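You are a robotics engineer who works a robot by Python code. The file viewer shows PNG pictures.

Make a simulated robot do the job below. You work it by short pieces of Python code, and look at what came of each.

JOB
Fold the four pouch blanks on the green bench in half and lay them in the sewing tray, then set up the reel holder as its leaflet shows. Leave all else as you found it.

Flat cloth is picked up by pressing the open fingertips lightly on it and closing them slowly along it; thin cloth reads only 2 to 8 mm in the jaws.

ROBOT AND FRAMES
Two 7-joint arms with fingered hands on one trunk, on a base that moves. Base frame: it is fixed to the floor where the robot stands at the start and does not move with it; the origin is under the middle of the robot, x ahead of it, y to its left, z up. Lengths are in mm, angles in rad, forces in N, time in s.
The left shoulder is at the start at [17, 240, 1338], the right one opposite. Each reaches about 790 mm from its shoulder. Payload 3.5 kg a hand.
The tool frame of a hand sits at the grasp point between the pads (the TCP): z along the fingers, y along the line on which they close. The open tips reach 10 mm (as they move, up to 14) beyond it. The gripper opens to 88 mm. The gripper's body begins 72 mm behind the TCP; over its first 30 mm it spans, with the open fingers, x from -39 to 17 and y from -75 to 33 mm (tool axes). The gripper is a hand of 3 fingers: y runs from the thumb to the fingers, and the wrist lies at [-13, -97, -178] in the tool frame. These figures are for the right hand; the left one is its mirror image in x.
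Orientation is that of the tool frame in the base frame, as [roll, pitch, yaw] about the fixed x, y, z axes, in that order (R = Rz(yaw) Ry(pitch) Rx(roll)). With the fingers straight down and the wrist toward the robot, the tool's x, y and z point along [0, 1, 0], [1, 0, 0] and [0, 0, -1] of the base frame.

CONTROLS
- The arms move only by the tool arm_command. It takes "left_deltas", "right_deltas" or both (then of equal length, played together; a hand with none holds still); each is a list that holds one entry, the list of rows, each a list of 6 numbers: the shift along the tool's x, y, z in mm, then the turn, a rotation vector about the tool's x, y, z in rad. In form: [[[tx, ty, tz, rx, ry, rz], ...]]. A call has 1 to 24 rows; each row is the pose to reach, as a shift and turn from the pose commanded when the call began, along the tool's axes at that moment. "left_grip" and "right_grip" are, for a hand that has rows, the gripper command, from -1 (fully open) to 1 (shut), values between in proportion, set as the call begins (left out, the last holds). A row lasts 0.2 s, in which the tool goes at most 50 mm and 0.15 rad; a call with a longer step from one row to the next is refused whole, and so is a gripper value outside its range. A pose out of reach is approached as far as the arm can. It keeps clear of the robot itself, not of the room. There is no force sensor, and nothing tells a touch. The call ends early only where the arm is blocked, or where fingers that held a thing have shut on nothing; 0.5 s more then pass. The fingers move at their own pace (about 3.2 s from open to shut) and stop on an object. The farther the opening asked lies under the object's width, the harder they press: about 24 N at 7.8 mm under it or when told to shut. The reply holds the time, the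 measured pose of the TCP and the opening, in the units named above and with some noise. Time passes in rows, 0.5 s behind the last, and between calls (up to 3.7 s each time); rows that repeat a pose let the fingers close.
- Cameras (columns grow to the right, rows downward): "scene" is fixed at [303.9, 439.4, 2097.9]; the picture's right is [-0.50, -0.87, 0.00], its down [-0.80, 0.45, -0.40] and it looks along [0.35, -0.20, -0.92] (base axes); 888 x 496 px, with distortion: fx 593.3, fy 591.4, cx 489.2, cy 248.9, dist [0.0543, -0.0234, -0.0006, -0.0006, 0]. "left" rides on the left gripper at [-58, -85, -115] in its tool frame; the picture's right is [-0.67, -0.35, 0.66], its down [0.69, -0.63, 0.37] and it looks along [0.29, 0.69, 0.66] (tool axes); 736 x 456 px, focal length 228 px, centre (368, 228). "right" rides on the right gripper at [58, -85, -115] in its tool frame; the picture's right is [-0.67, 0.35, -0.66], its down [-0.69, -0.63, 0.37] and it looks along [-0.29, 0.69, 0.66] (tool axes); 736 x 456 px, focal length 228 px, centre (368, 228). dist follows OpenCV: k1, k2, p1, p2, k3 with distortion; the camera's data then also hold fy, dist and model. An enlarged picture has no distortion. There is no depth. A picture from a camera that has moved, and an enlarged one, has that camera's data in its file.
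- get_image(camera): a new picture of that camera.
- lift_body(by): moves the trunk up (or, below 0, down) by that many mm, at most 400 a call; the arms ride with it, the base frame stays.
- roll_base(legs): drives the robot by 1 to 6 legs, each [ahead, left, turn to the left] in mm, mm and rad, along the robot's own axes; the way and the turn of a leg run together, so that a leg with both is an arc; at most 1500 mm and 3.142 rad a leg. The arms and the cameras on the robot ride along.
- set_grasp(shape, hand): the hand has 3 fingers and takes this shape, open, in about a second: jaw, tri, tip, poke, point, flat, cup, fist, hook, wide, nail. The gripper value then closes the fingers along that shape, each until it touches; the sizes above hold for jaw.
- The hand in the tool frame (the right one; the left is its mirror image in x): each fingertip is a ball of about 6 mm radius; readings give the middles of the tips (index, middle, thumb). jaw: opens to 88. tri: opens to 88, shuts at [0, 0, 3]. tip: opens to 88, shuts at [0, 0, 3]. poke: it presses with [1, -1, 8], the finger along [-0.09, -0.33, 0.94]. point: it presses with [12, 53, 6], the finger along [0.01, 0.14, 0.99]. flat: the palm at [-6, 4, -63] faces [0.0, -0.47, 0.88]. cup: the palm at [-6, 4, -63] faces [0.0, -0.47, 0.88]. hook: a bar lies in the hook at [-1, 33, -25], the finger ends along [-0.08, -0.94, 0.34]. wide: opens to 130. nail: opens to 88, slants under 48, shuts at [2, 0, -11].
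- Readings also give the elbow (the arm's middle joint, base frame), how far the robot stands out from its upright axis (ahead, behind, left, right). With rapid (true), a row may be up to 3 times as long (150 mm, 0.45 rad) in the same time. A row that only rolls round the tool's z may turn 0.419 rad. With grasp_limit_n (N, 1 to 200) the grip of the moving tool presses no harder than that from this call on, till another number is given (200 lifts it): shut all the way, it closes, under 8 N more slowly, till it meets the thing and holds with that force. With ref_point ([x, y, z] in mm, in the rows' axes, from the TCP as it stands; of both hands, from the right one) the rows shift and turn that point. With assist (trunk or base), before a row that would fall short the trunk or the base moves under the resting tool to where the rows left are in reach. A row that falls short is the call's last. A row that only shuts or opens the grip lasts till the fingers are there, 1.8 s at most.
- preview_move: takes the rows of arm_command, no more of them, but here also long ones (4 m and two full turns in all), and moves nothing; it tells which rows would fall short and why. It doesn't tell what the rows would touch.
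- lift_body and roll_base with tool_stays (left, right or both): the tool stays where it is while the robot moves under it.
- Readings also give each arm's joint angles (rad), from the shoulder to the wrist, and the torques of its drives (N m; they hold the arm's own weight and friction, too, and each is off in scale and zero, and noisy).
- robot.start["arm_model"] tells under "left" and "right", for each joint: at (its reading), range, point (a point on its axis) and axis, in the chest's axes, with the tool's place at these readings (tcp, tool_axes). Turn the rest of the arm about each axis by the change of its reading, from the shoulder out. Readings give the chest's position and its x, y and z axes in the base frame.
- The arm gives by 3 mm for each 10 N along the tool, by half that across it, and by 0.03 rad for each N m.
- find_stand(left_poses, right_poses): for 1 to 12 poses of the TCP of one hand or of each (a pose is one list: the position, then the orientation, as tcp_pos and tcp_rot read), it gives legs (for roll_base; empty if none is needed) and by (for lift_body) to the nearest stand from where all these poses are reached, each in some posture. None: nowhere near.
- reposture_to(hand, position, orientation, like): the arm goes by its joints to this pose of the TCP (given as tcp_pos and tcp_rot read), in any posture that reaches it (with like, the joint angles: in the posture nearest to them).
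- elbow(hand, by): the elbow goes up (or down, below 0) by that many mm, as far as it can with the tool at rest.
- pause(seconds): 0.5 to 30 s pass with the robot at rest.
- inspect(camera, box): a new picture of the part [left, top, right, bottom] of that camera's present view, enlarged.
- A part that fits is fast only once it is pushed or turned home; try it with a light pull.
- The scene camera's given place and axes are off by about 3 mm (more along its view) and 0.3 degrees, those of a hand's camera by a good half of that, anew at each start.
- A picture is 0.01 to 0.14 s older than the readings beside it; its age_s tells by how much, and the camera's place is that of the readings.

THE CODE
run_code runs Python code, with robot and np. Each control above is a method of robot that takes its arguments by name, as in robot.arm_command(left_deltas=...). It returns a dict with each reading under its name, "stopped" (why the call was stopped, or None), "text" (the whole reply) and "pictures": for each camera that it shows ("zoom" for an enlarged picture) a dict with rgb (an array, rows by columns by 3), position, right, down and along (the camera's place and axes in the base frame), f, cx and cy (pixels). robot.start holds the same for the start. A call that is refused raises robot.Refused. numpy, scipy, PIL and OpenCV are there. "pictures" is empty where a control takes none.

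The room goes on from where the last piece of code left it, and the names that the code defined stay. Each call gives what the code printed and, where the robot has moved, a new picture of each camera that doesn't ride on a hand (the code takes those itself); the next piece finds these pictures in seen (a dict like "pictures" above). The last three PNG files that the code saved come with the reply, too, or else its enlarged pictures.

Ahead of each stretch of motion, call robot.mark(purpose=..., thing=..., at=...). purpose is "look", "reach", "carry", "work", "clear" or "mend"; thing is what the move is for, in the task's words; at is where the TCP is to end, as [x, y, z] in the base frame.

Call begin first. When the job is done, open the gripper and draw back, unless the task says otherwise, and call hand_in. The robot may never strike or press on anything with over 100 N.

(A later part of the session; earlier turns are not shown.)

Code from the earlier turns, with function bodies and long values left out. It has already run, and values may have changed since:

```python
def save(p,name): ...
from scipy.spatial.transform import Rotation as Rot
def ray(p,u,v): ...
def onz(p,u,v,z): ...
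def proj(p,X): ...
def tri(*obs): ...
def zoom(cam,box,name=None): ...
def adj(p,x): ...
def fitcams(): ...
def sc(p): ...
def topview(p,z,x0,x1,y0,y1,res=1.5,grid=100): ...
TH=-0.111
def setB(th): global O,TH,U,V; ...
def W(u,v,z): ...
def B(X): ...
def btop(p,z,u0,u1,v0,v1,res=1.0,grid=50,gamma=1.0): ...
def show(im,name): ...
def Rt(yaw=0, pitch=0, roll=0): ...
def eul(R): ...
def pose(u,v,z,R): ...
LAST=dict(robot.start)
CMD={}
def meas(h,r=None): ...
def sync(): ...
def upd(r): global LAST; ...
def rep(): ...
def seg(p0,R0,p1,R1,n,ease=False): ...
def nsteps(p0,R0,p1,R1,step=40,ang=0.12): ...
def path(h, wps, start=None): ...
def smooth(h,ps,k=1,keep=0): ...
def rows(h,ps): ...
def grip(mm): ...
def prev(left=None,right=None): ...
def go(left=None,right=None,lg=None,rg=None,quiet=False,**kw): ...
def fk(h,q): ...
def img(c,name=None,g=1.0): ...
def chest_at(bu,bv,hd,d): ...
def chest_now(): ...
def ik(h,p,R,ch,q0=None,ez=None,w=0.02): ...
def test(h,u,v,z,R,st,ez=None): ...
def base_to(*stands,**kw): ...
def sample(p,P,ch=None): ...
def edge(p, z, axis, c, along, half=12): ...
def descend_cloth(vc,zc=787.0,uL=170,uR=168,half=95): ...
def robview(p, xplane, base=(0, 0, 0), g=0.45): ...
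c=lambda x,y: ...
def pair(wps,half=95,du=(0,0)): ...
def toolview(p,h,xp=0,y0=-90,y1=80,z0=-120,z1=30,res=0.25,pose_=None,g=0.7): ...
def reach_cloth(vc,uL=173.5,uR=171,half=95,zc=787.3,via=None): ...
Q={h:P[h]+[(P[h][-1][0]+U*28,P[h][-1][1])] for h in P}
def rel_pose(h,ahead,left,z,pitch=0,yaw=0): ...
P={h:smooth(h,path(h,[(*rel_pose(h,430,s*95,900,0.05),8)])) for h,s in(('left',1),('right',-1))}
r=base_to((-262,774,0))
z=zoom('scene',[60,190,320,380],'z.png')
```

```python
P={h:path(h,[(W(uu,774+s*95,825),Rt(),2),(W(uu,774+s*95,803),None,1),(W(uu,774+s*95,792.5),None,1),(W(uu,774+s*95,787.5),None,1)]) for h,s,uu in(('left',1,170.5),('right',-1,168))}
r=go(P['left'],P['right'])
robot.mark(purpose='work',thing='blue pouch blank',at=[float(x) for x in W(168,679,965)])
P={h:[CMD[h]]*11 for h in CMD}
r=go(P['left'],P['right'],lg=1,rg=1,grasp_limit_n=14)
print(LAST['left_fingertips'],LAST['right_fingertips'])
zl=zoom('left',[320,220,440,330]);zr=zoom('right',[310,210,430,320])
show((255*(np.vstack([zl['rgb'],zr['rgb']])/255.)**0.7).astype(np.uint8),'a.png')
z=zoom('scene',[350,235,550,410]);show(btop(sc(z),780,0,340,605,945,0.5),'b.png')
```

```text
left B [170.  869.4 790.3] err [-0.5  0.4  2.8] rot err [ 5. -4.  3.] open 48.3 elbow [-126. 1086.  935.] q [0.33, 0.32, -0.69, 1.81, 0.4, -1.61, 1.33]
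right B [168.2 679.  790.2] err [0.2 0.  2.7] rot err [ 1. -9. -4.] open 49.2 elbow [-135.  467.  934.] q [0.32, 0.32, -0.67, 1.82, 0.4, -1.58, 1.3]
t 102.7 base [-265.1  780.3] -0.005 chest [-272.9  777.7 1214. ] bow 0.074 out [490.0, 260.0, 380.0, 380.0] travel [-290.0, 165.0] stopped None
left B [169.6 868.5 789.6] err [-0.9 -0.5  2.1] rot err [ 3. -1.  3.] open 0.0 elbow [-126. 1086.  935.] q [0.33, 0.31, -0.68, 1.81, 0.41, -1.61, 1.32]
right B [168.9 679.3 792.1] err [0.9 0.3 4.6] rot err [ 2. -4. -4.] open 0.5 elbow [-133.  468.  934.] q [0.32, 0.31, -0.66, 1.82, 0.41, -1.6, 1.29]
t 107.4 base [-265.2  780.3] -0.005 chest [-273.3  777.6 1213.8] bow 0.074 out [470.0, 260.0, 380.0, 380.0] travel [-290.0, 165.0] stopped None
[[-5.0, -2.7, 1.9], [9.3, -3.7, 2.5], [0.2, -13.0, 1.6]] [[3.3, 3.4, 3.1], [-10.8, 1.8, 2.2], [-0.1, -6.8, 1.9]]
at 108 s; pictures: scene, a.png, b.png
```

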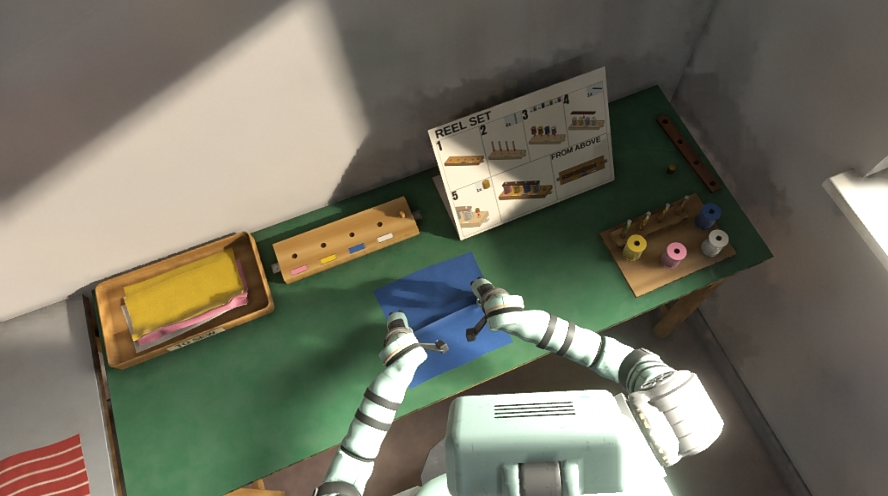

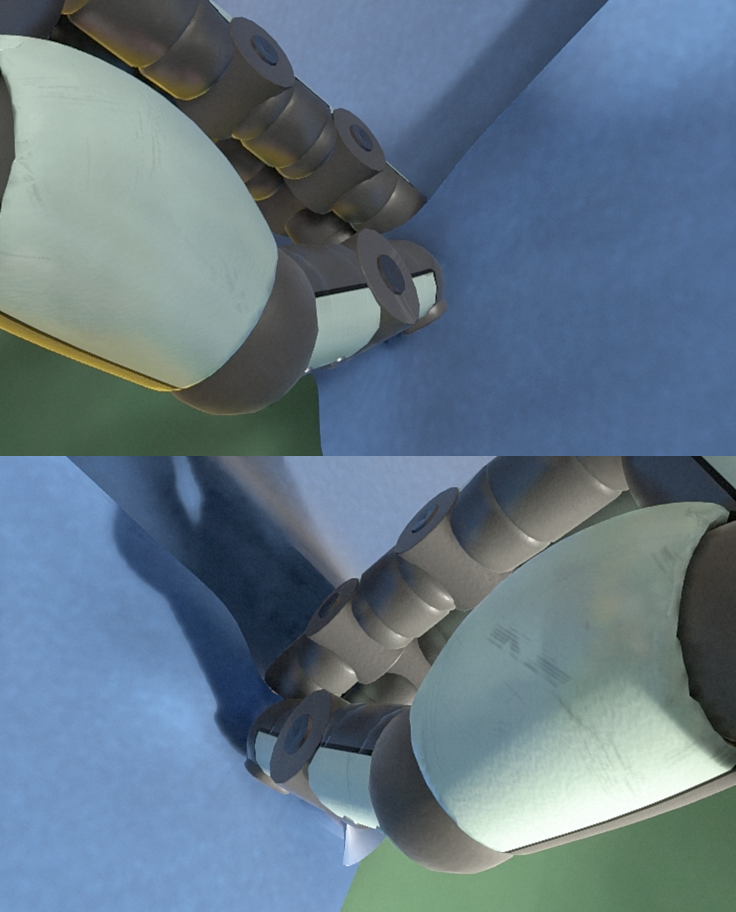

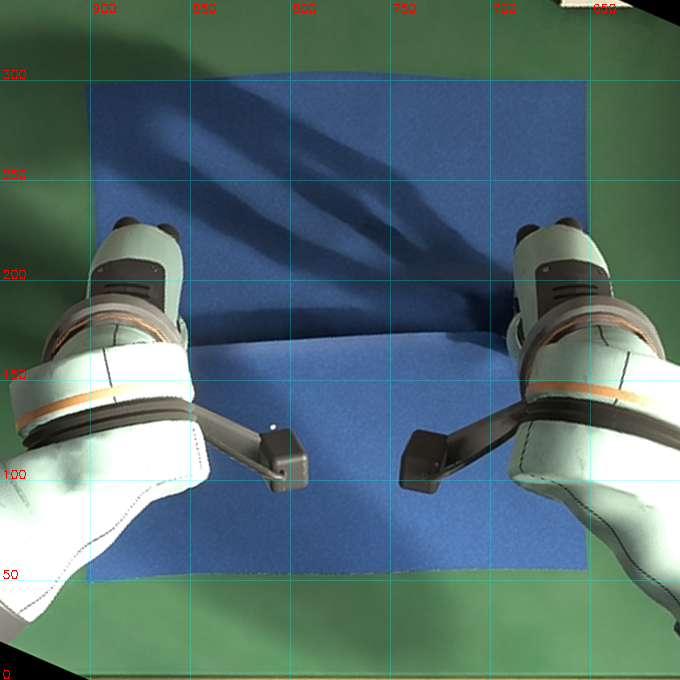

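```python
robot.mark(purpose='mend',thing='blue pouch blank',at=[float(x) for x in W(178,679,788)])
P={h:path(h,[(W(uu+1,774+s*95,794),None,2),(W(uu+8,774+s*95,796),None,6)]) for h,s,uu in(('left',1,168),('right',-1,169))}
r=go(P['left'],P['right'],lg=grip(48),rg=grip(48))
print(LAST['left_fingertips'],LAST['right_fingertips'])
a3=img('left','l.png',0.7);b3=img('right','r.png',0.7)
z=zoom('scene',[350,235,550,410]);show(btop(sc(z),780,0,340,605,945,0.5),'b.png')
```

```text
left B [176.1 869.2 795.8] err [ 0.1  0.2 -0.2] rot err [ 3. -2.  3.] open 49.2 elbow [-123. 1084.  936.] q [0.34, 0.31, -0.67, 1.81, 0.42, -1.62, 1.32]
right B [176.9 679.1 796.3] err [-0.1  0.1  0.3] rot err [-2.  1. -3.] open 48.8 elbow [-127.  471.  935.] q [0.34, 0.3, -0.65, 1.81, 0.43, -1.61, 1.28]
t 110.1 base [-265.2  780.3] -0.005 chest [-271.2  777.7 1213.7] bow 0.076 out [500.0, 260.0, 380.0, 380.0] travel [-290.0, 165.0] stopped None
[[-5.6, 28.4, 2.3], [9.7, 31.2, 2.7], [0.6, -30.9, 3.1]] [[5.3, 29.8, 3.1], [-9.3, 29.8, 2.7], [0.2, -31.0, 3.2]]
at 110 s; pictures: scene, l.png, r.png, b.png
```

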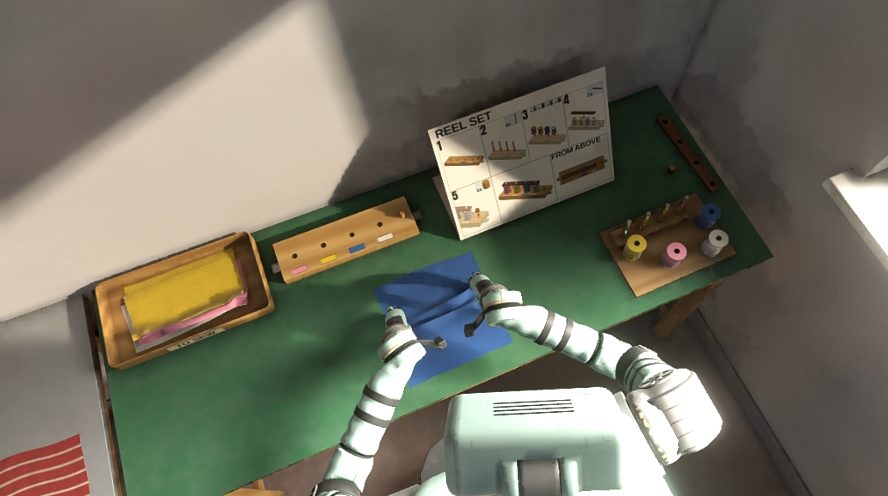

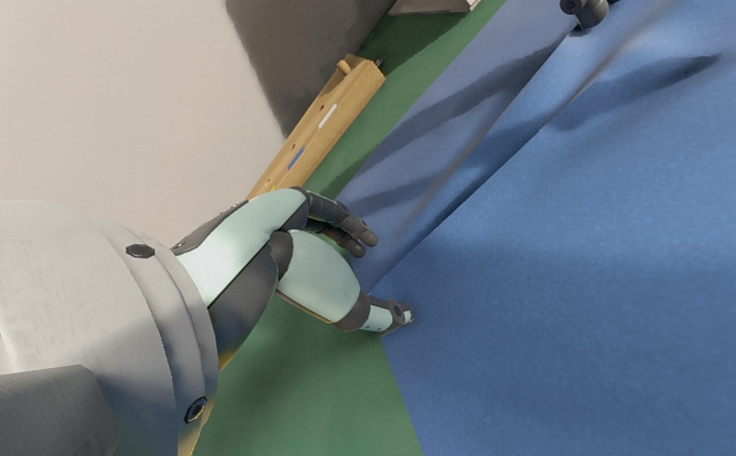

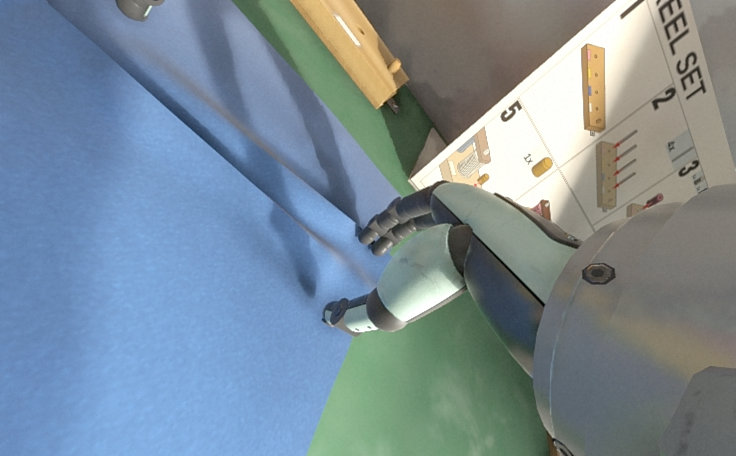

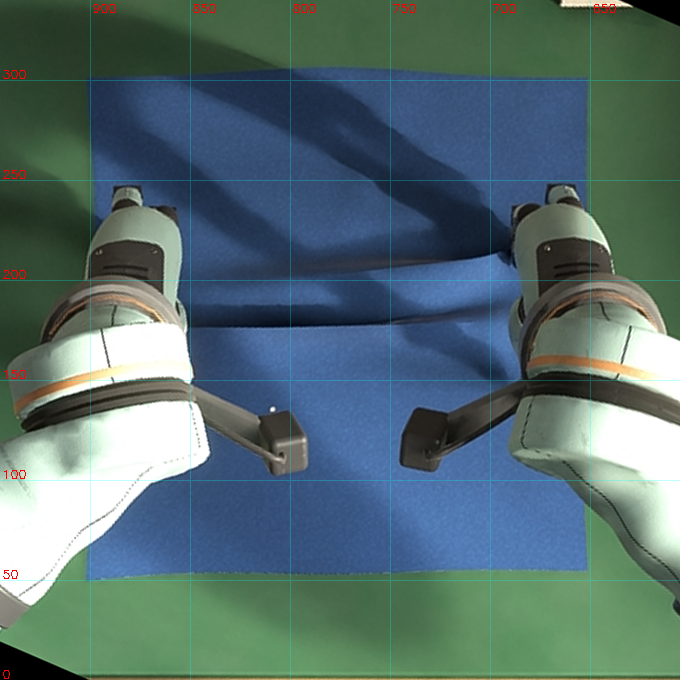

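```python
P={h:path(h,[(W(uu,774+s*95,792),None,1),(W(uu,774+s*95,787.3),None,1)]) for h,s,uu in(('left',1,178),('right',-1,180))}
r=go(P['left'],P['right'],quiet=True)
robot.mark(purpose='work',thing='blue pouch blank',at=[float(x) for x in W(180,679,965)])
P={h:[CMD[h]]*11 for h in CMD}
r=go(P['left'],P['right'],lg=1,rg=1,grasp_limit_n=14)
print(LAST['left_fingertips'],LAST['right_fingertips'])
zl=zoom('left',[320,220,440,330]);zr=zoom('right',[310,210,430,320])
show((255*(np.vstack([zl['rgb'],zr['rgb']])/255.)**0.7).astype(np.uint8),'a.png')
z=zoom('scene',[350,235,550,410]);show(btop(sc(z),780,0,340,605,945,0.5),'b.png')
```

```text
left B [178.7 869.4 789.1] err [0.7 0.4 1.8] rot err [ 4. -4.  1.] open 9.0 elbow [-121. 1084.  937.] q [0.35, 0.31, -0.68, 1.78, 0.41, -1.59, 1.31]
right B [181.1 678.9 790.3] err [ 1.1 -0.1  3. ] rot err [-5. -5. -3.] open 5.1 elbow [-125.  471.  936.] q [0.35, 0.3, -0.66, 1.78, 0.41, -1.58, 1.28]
t 116.9 base [-265.2  780.3] -0.005 chest [-272.4  777.6 1213.8] bow 0.075 out [490.0, 260.0, 380.0, 380.0] travel [-290.0, 165.0] stopped None
[[-5.6, 10.0, 2.2], [8.7, 4.6, 1.9], [-1.6, -1.5, 0.1]] [[5.3, 14.6, 1.6], [-8.6, 6.9, 3.0], [2.0, 0.7, 1.3]]
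at 117 s; pictures: scene, a.png, b.png
```

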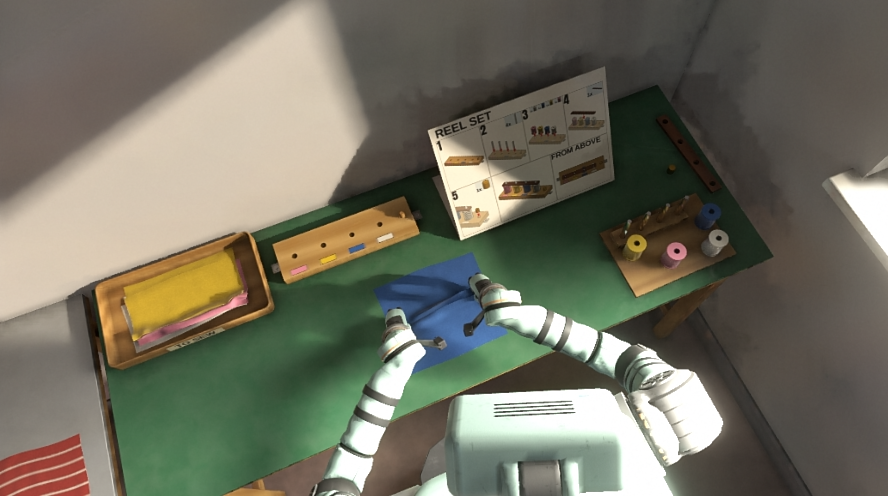

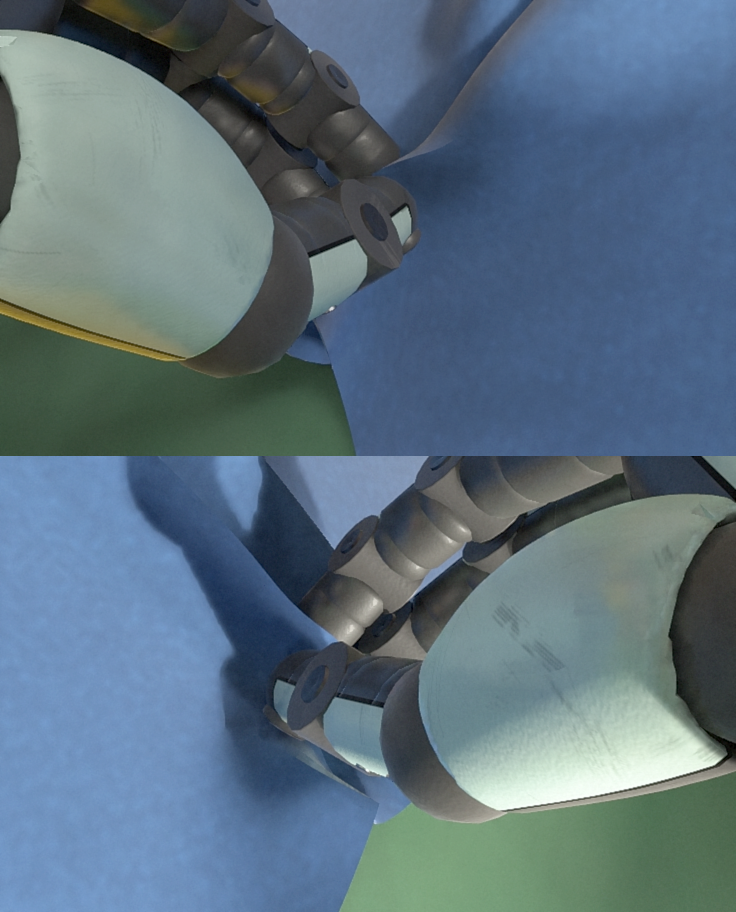

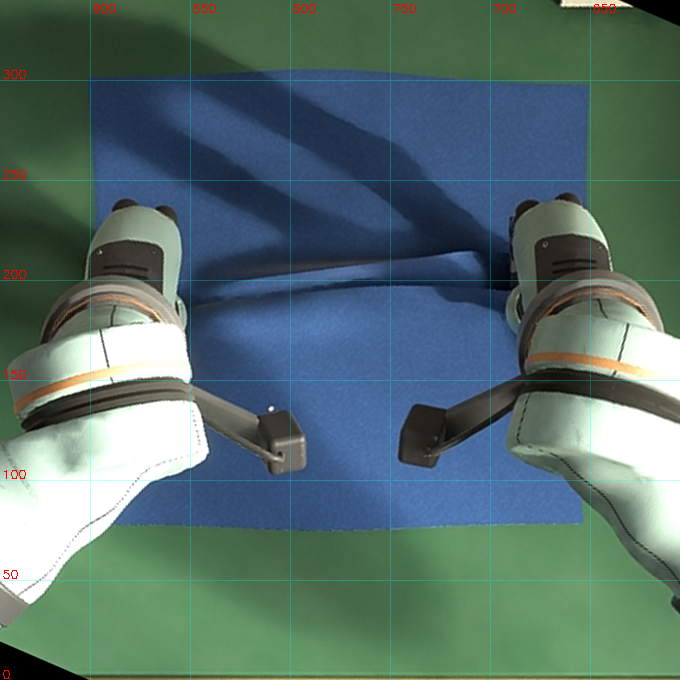

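```python
P={h:path(h,[(CMD[h][0]+[0,0,10],None,1),(CMD[h][0]+[0,0,24],None,1)]) for h in CMD}
Q={h:path(h,[(W(182+d,774+s*95,915),Rt(),5),(W(195+d,776+s*95,960),Rt(0,0.15),2)],start=P[h][-1]) for h,s,d in(('left',1,0),('right',-1,-2))}
r=prev(P['left']+Q['left'],P['right']+Q['right'])
if 'every row' in r['text']:
    r=go(P['left']+Q['left'],P['right']+Q['right'])
    print(LAST['left_fingertips'],LAST['right_fingertips'])
    a3=img('left','l.png',0.7);b3=img('right','r.png',0.7);z=zoom('scene',[330,220,570,380],'z.png')
```

```text
every row is in reach
left fingertips at the last pose, as now bent (base frame): [[751.0, 426.0, 960.0], [747.0, 440.0, 960.0], [739.0, 430.0, 960.0]]
right fingertips at the last pose, as now bent (base frame): [[732.0, 246.0, 961.0], [723.0, 233.0, 958.0], [719.0, 244.0, 959.0]]
left B [195.7 871.5 960.4] err [0.7 0.5 0.4] rot err [-2. -0. -1.] open 4.8 elbow [ -79. 1059.  951.] q [0.49, 0.23, -0.48, 2.13, 0.66, -2.13, 1.38]
right B [192.6 681.2 959.8] err [-0.4  0.2 -0.2] rot err [ 0.  0. -3.] open 4.6 elbow [-85. 499. 949.] q [0.48, 0.22, -0.49, 2.13, 0.65, -2.13, 1.36]
t 119.3 base [-265.2  780.3] -0.005 chest [-270.9  777.7 1214.1] bow 0.076 out [500.0, 260.0, 350.0, 350.0] travel [-290.0, 165.0] stopped None
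[[-4.9, 9.3, 2.9], [8.7, 4.4, 1.9], [-1.6, -0.9, -0.4]] [[5.3, 14.6, 1.6], [-9.9, 5.1, 4.2], [2.9, 1.7, -0.2]]
at 120 s; pictures: scene, l.png, r.png, z.png
```

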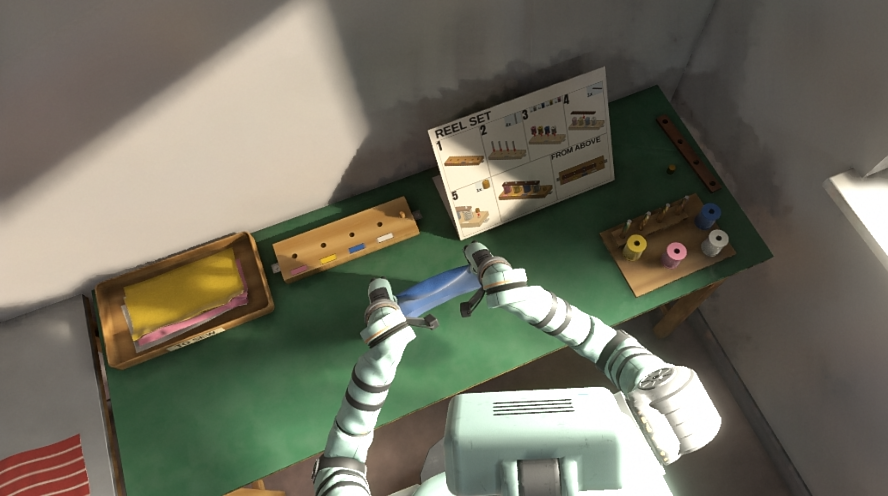

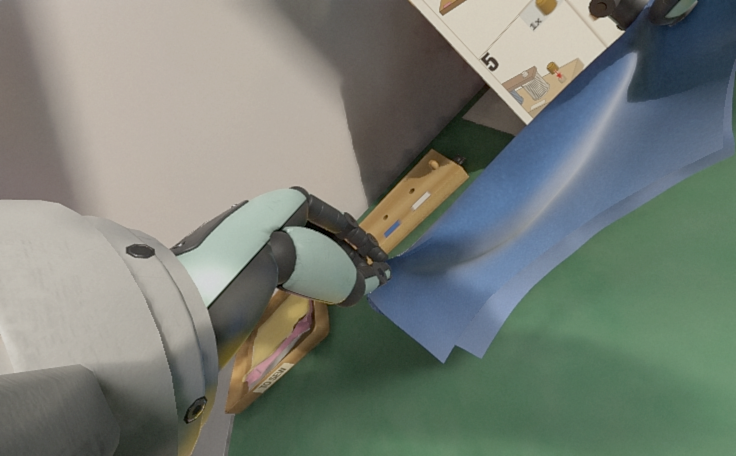

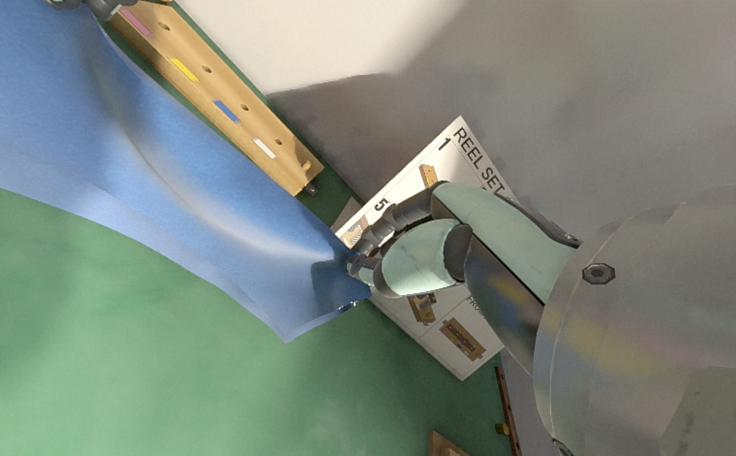

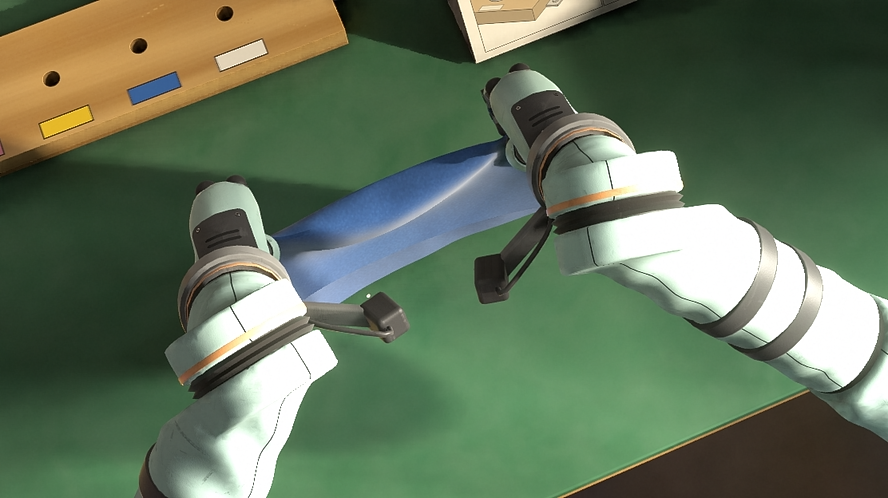

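```python
for ob in(((a3,724,148),(b3,276,328)),((a3,734,153),(b3,286,343))):
    X,e=tri(*ob);print(B(X),e)
robot.mark(purpose='carry',thing='blue pouch blank',at=[float(x) for x in W(392,1200,828)])
r=base_to((-197,1160,0.11))
P=pair([(400,1280,978,0.4,5),(490,1295,968,0.58,3),(524,1296,940,0.6,2)],du=(0,-2))
P={h:smooth(h,P[h]) for h in P}
r=prev(P['left'],P['right'])
if 'every row' in r['text']:
    r=go(P['left'],P['right'])
    a5=img('left','l.png',0.8);b5=img('right','r.png',0.8)
    z=zoom('scene',[60,190,320,380],'z.png')
```

```text
[172.7 680.3 867. ] [0.1, 0.1]
[188.1 646.2 813.9] [0.4, 0.4]
left B [ 252.  1296.4  960.6] err [0. 0. 0.] rot err [0. 0. 0.] open 4.8 elbow [ -40. 1455.  951.] q [0.48, 0.23, -0.48, 2.13, 0.66, -2.13, 1.38]
right B [ 268.8 1106.9  959.9] err [0. 0. 0.] rot err [0. 0. 0.] open 4.6 elbow [ 13. 898. 949.] q [0.48, 0.22, -0.48, 2.13, 0.65, -2.13, 1.36]
t 123.1 base [-194.5 1155.8] 0.094 chest [-202.2 1154.3 1214.1] bow 0.075 out [500.0, 260.0, 350.0, 350.0] travel [-290.0, 165.0] stopped None
every row is in reach
left fingertips at the last pose, as now bent (base frame): [[1135.0, 907.0, 943.0], [1131.0, 922.0, 940.0], [1124.0, 911.0, 939.0]]
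right fingertips at the last pose, as now bent (base frame): [[1116.0, 728.0, 947.0], [1108.0, 715.0, 939.0], [1105.0, 727.0, 941.0]]
left B [ 524.6 1393.4  939.4] err [ 0.6  2.4 -0.6] rot err [-4. -0.  1.] open 5.1 elbow [  63. 1480. 1046.] q [0.92, 0.38, -0.51, 0.99, 0.13, -0.56, 0.92]
right B [ 522.5 1203.2  939.4] err [ 0.5  2.2 -0.6] rot err [-3. -0.  1.] open 4.6 elbow [ 136.  990. 1078.] q [1.14, 0.13, -0.88, 0.8, -0.06, -1.01, 1.68]
t 125.9 base [-194.5 1155.6] 0.094 chest [-200.2 1157.4 1213.5] bow 0.077 out [760.0, 260.0, 370.0, 300.0] travel [-290.0, 165.0] stopped None
at 127 s; pictures: scene, l.png, r.png, z.png
```

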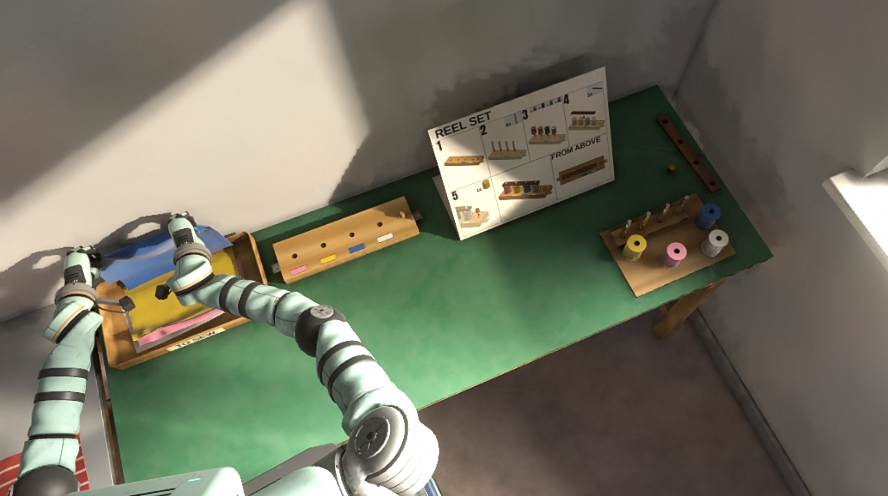

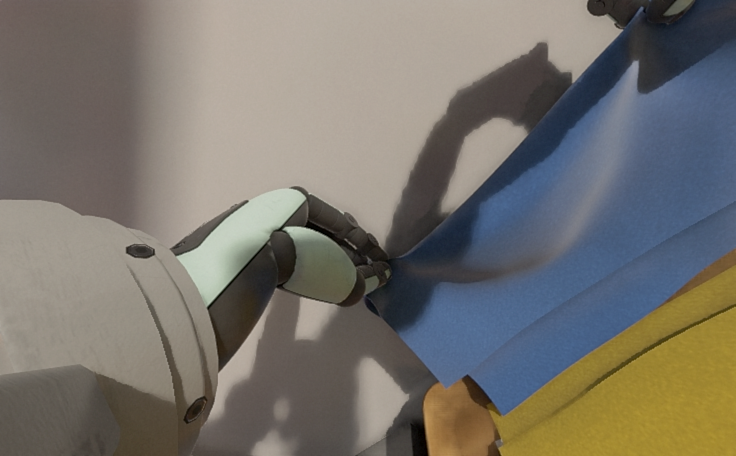

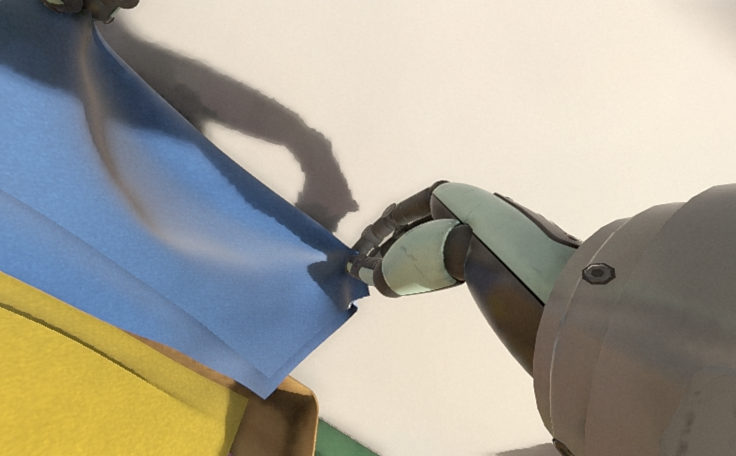

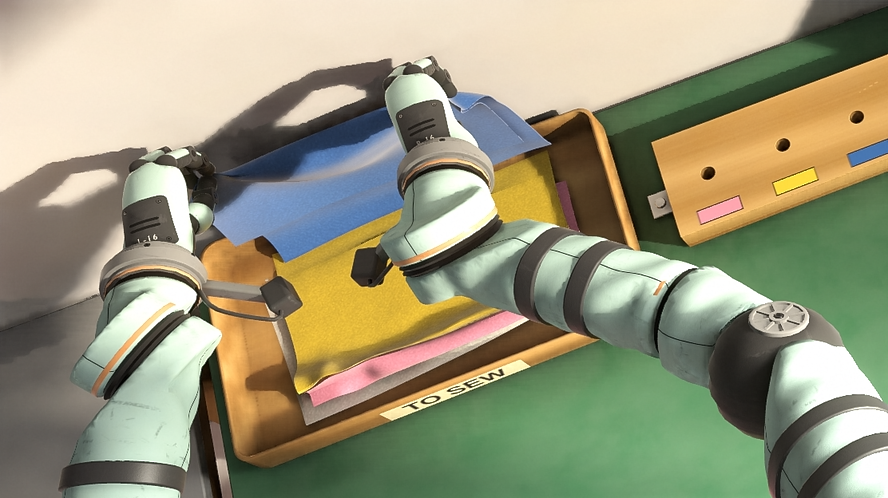

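```python
zb=zoom('right',[200,250,400,420],'b.png');zs2=sc(zoom('scene',[180,205,255,260],'c.png'));za=zoom('left',[350,240,600,440],'a.png')
for ob in(((b5,267,379),(sc(z),524,146)),((b5,265,400),(sc(z),551,143)),((a5,446,388),(sc(z),238,247)),((a5,503,417),(sc(z),285,263))):
    X,e=tri(*ob);print(B(X),e)
```

```text
[ 524.9 1182.5  822.6] [0.2, 0.2]
[ 531.4 1165.5  797.7] [1.2, 1.2]
[ 522.2 1428.1  833.7] [0.2, 0.2]
[ 512.  1409.4  797.5] [0.2, 0.2]
at 127 s; pictures: b.png, c.png, a.png
```

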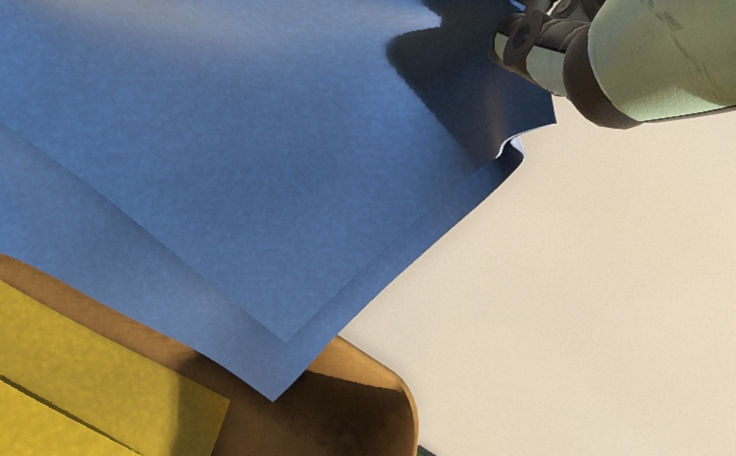

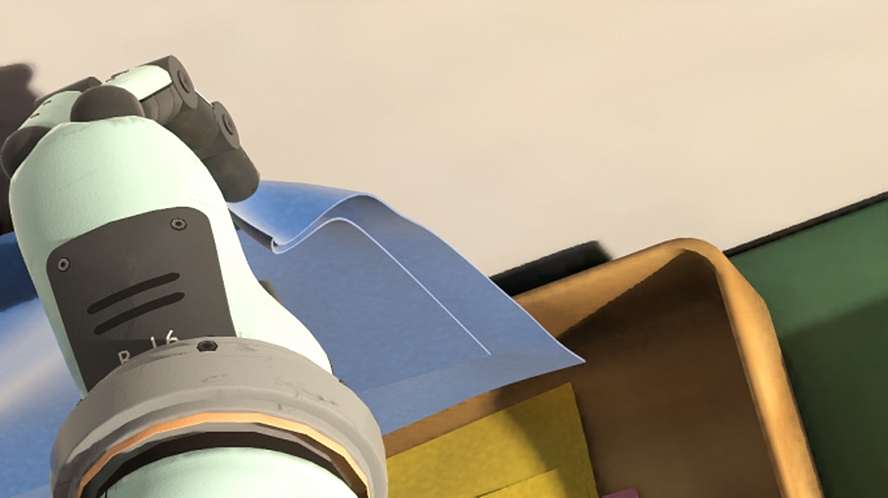

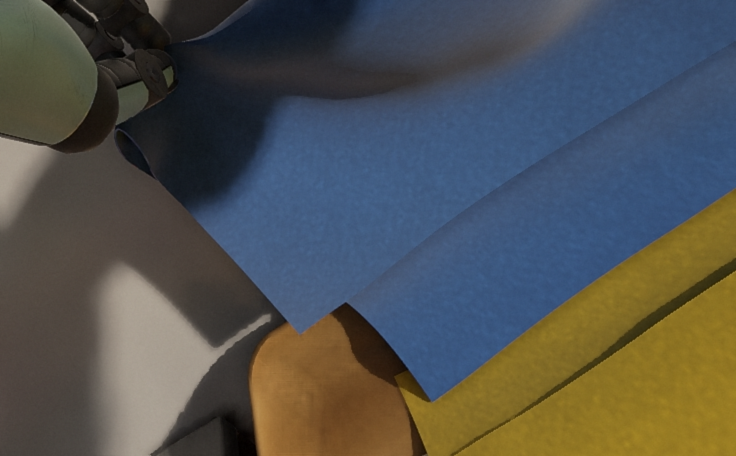

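```python
robot.mark(purpose='mend',thing='blue pouch blank',at=[float(x) for x in W(450,1200,822)])
P=pair([(505,1296,975,0.55,2),(385,1296,985,0.25,4),(368,1296,975,0.2,1)],du=(0,-2))
P={h:smooth(h,P[h]) for h in P}
r=go(P['left'],P['right'],quiet=True)
r=upd(robot.lift_body(by=-90,tool_stays='both'));sync();rep()
a5=img('left','l.png',0.8);b5=img('right','r.png',0.8)
z=zoom('scene',[60,220,320,410],'z.png')
```

```text
left B [ 369.1 1393.6  974.5] err [0. 0. 0.] rot err [0. 0. 0.] open 5.1 elbow [  62. 1565.  968.] q [0.92, 0.68, -0.33, 1.96, 1.14, -1.93, 1.26]
right B [ 367.  1204.   975.4] err [0. 0. 0.] rot err [0. 0. 0.] open 4.6 elbow [148. 987. 948.] q [1.09, 0.1, -0.48, 1.77, 0.84, -2.4, 1.7]
t 131.2 base [-194.5 1155.6] 0.094 chest [-170.2 1160.8 1120.7] bow 0.177 out [620.0, 260.0, 460.0, 300.0] travel [-200.0, 255.0] stopped None
at 132 s; pictures: scene, l.png, r.png, z.png
```

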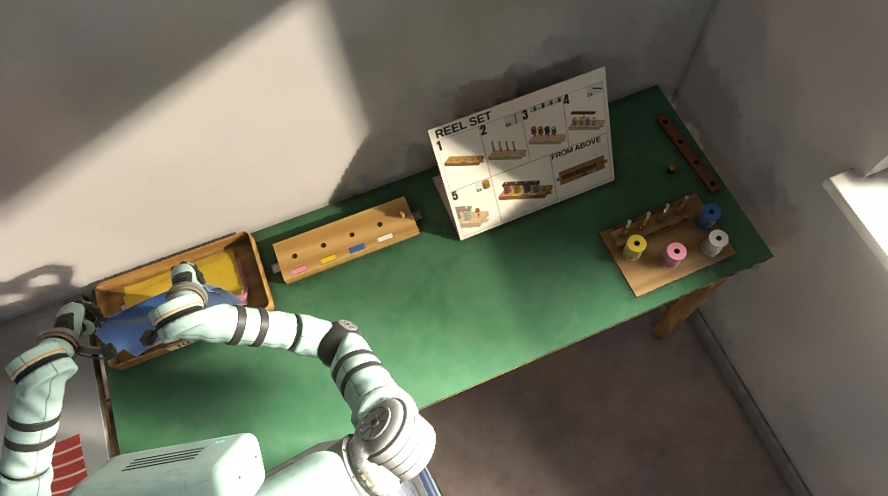

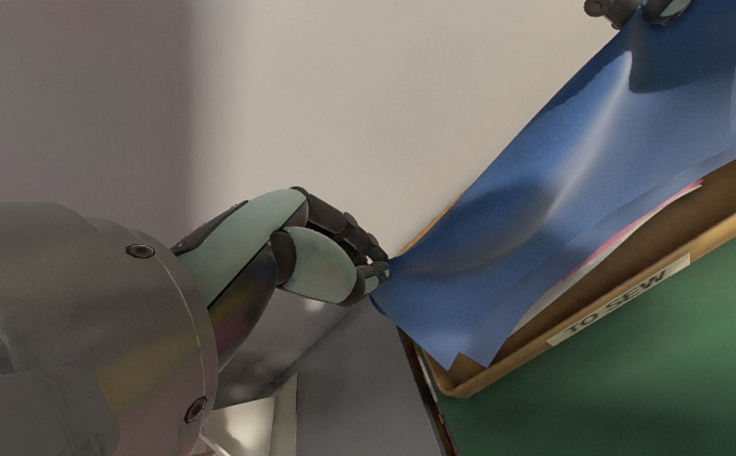

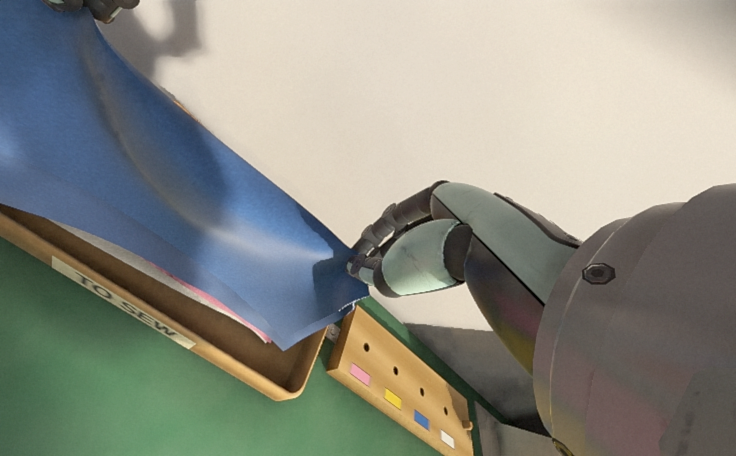

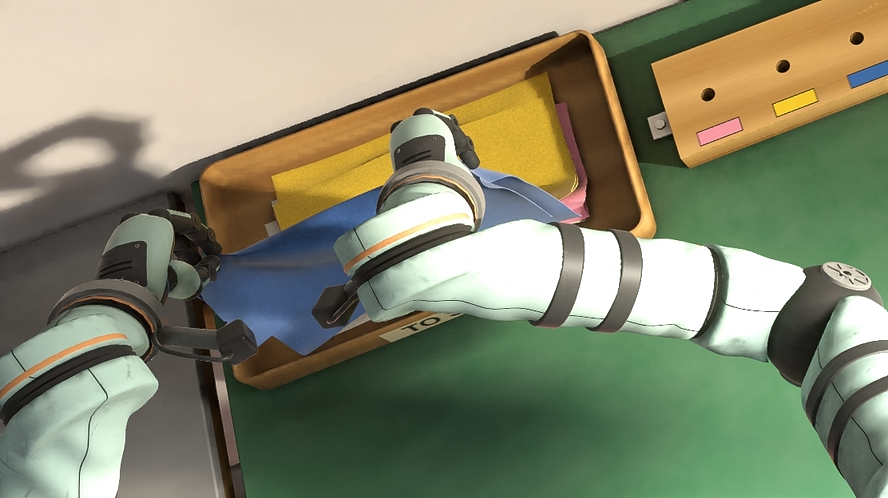

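```python
zz=sc(z)
X,e=tri((b5,283,350),(zz,581,215));print('far layer right',B(X),e)
print('far layer left',B(onz(zz,304,355,832)),B(onz(a5,487,367,832)))
print('near layer left',B(onz(a5,447,371,868)))
print('far layer edge',[B(onz(b5,*uv,832)).round() for uv in((0,205),(40,217),(100,234),(170,272),(230,310),(283,350))])
print('near layer edge',[B(onz(a5,*uv,862)).round() for uv in((460,353),(490,295),(540,250),(600,212),(680,170))])
```

```text
far layer right [ 364.  1167.4  829.7] [0.8, 0.8]
far layer left [ 335.6 1405.6  832. ] [ 337.6 1405.9  832. ]
near layer left [ 338.7 1426.7  868. ]
far layer edge [array([ 338., 1389.,  832.]), array([ 345., 1374.,  832.]), array([ 357., 1346.,  832.]), array([ 362., 1294.,  832.]), array([ 365., 1234.,  832.]), array([ 362., 1169.,  832.])]
near layer edge [array([ 347., 1411.,  862.]), array([ 371., 1360.,  862.]), array([ 377., 1304.,  862.]), array([ 373., 1256.,  862.]), array([ 364., 1210.,  862.])]
at 132 s; pictures: none, as the robot has not moved
```

```python
def pair2(wps,half=95):
    return {h:path(h,[(W(uu[i],v+s*half,z),Rt(0,pit),n) for uu,v,z,pit,n in wps]) for i,(h,s) in enumerate((('left',1),('right',-1)))}
P=pair2([((385,368),1298,965,0.2,2),((385,367),1298,935,0.2,3),((386,370),1298,918,0.2,2),((385,373),1298,900,0.2,2)])
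r=go(P['left'],P['right'])
a5=img('left','l.png',0.7);b5=img('right','r.png',0.7)
z=zoom('scene',[60,220,320,410],'z.png')
```

```text
left B [ 384.2 1392.6  899.7] err [-0.8 -0.4 -0.3] rot err [-2. -0. -5.] open 5.1 elbow [  40. 1559.  937.] q [0.81, 0.64, -0.4, 1.85, 0.91, -1.66, 1.13]
right B [ 372.4 1201.7  898.8] err [-0.6 -1.3 -1.2] rot err [-5. -0.  0.] open 4.6 elbow [146. 943. 939.] q [1.03, 0.26, -0.7, 1.72, 0.75, -2.1, 1.75]
t 134.1 base [-194.5 1155.6] 0.094 chest [-171.1 1160.4 1121.8] bow 0.175 out [640.0, 260.0, 450.0, 320.0] travel [-200.0, 255.0] stopped None
at 134 s; pictures: scene, l.png, r.png, z.png
```

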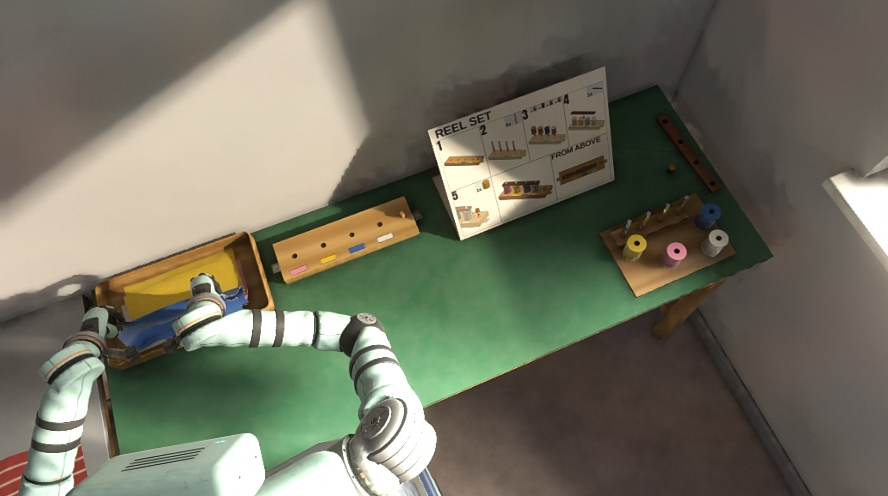

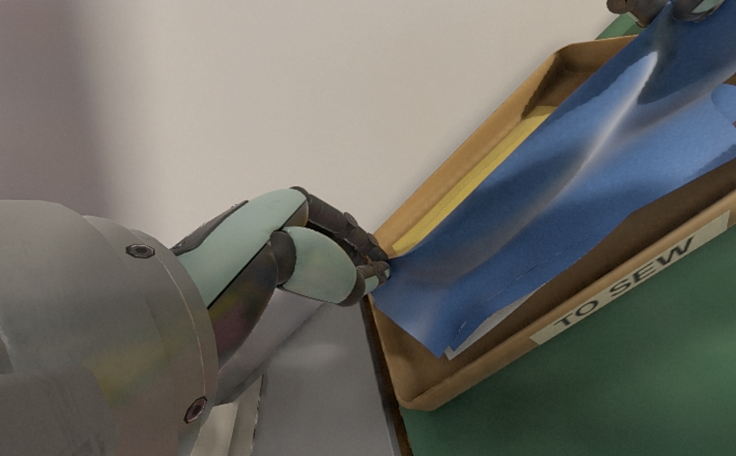

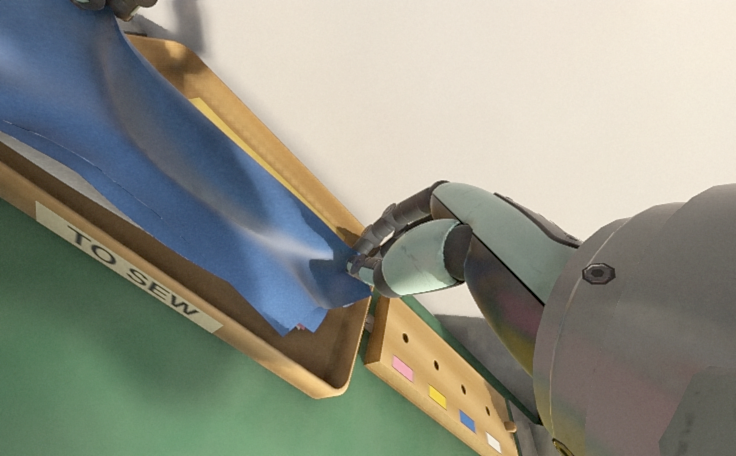

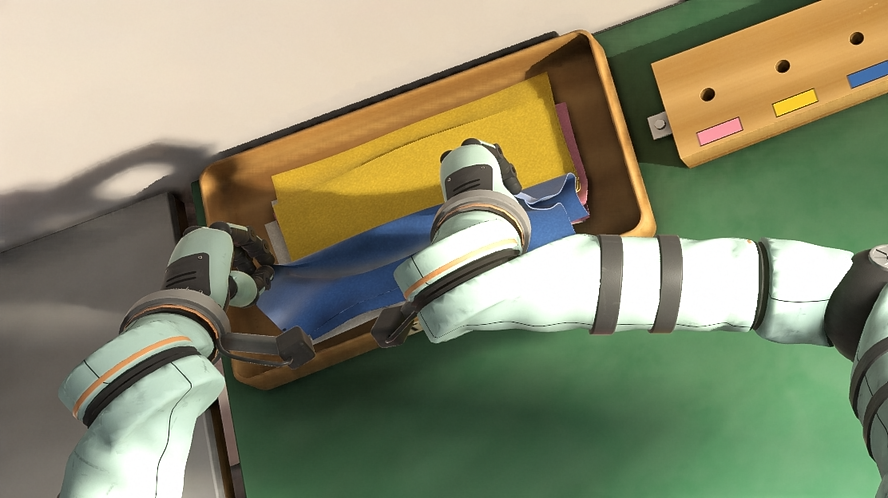

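```python
za=zoom('left',[370,150,736,380]);zb=zoom('right',[100,170,400,360]);zs2=zoom('scene',[200,270,262,320])
show((255*(za['rgb']/255.)**0.6).astype(np.uint8),'a.png');show((255*(zb['rgb']/255.)**0.6).astype(np.uint8),'b.png');save(zs2,'c.png')
```

```text
at 134 s; pictures: a.png, b.png, c.png
```

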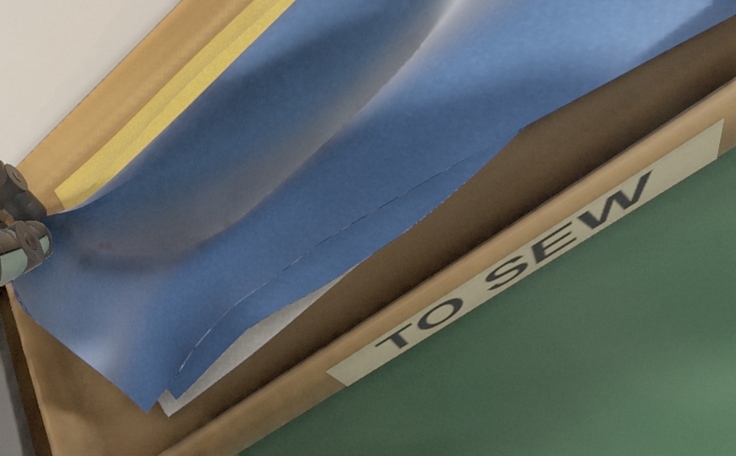

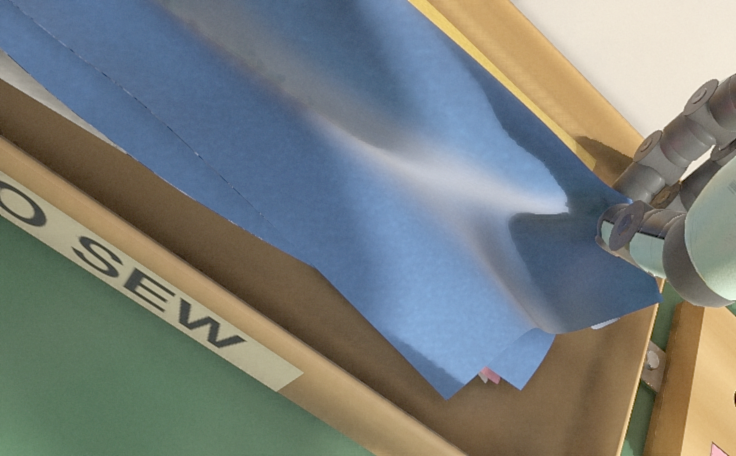

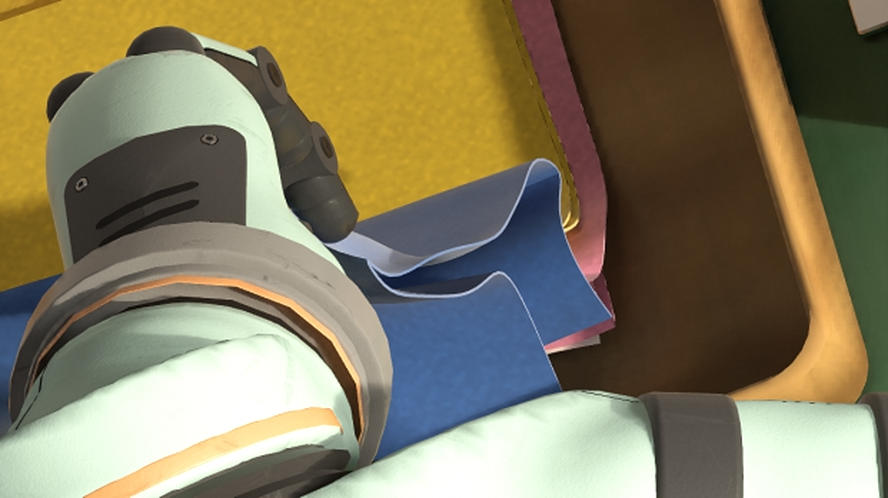

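```python
zz=sc(zs2)
X,e=tri((zb,521,390),(zz,611,326));print('long right',B(X),e)
print('short right',[B(onz(zb,447,399,q)).round() for q in(790,800)],'short left',[B(onz(za,146,413,q)).round() for q in(792,800)],'long left',B(onz(za,176,398,792)).round())
P=pair2([((405,398),1297,886,0.18,2),((440,445),1296,855,0.12,4),((468,480),1295,822,0.06,4)])
r=prev(P['left'],P['right'])
if 'every row' in r['text']:
    r=go(P['left'],P['right'])
    a5=img('left','l.png',0.7);b5=img('right','r.png',0.7)
    z=zoom('scene',[60,190,320,380],'z.png')
```

```text
long right [ 371.7 1167.9  807.1] [0.4, 0.4]
short right [array([ 362., 1186.,  790.]), array([ 357., 1190.,  800.])] short left [array([ 366., 1429.,  792.]), array([ 363., 1425.,  800.])] long left [ 364. 1413.  792.]
every row is in reach
left fingertips at the last pose, as now bent (base frame): [[1078.0, 910.0, 820.0], [1073.0, 925.0, 820.0], [1067.0, 915.0, 822.0]]
right fingertips at the last pose, as now bent (base frame): [[1074.0, 729.0, 820.0], [1063.0, 716.0, 818.0], [1062.0, 728.0, 821.0]]
left B [ 467.7 1390.   821.3] err [-0.3 -0.  -0.7] rot err [ 0.  0. -1.] open 5.1 elbow [  91. 1505.  958.] q [1.01, 0.48, -0.5, 1.23, 0.85, -1.35, 0.86]
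right B [ 479.9 1199.1  820.6] err [-0.1 -0.9 -1.4] rot err [-2. -1.  4.] open 4.6 elbow [175. 972. 989.] q [1.24, 0.23, -0.78, 1.01, 0.72, -1.46, 1.4]
t 136.7 base [-194.5 1155.6] 0.094 chest [-170.  1160.4 1121.2] bow 0.177 out [720.0, 260.0, 400.0, 300.0] travel [-200.0, 255.0] stopped None
at 137 s; pictures: scene, l.png, r.png, z.png
```

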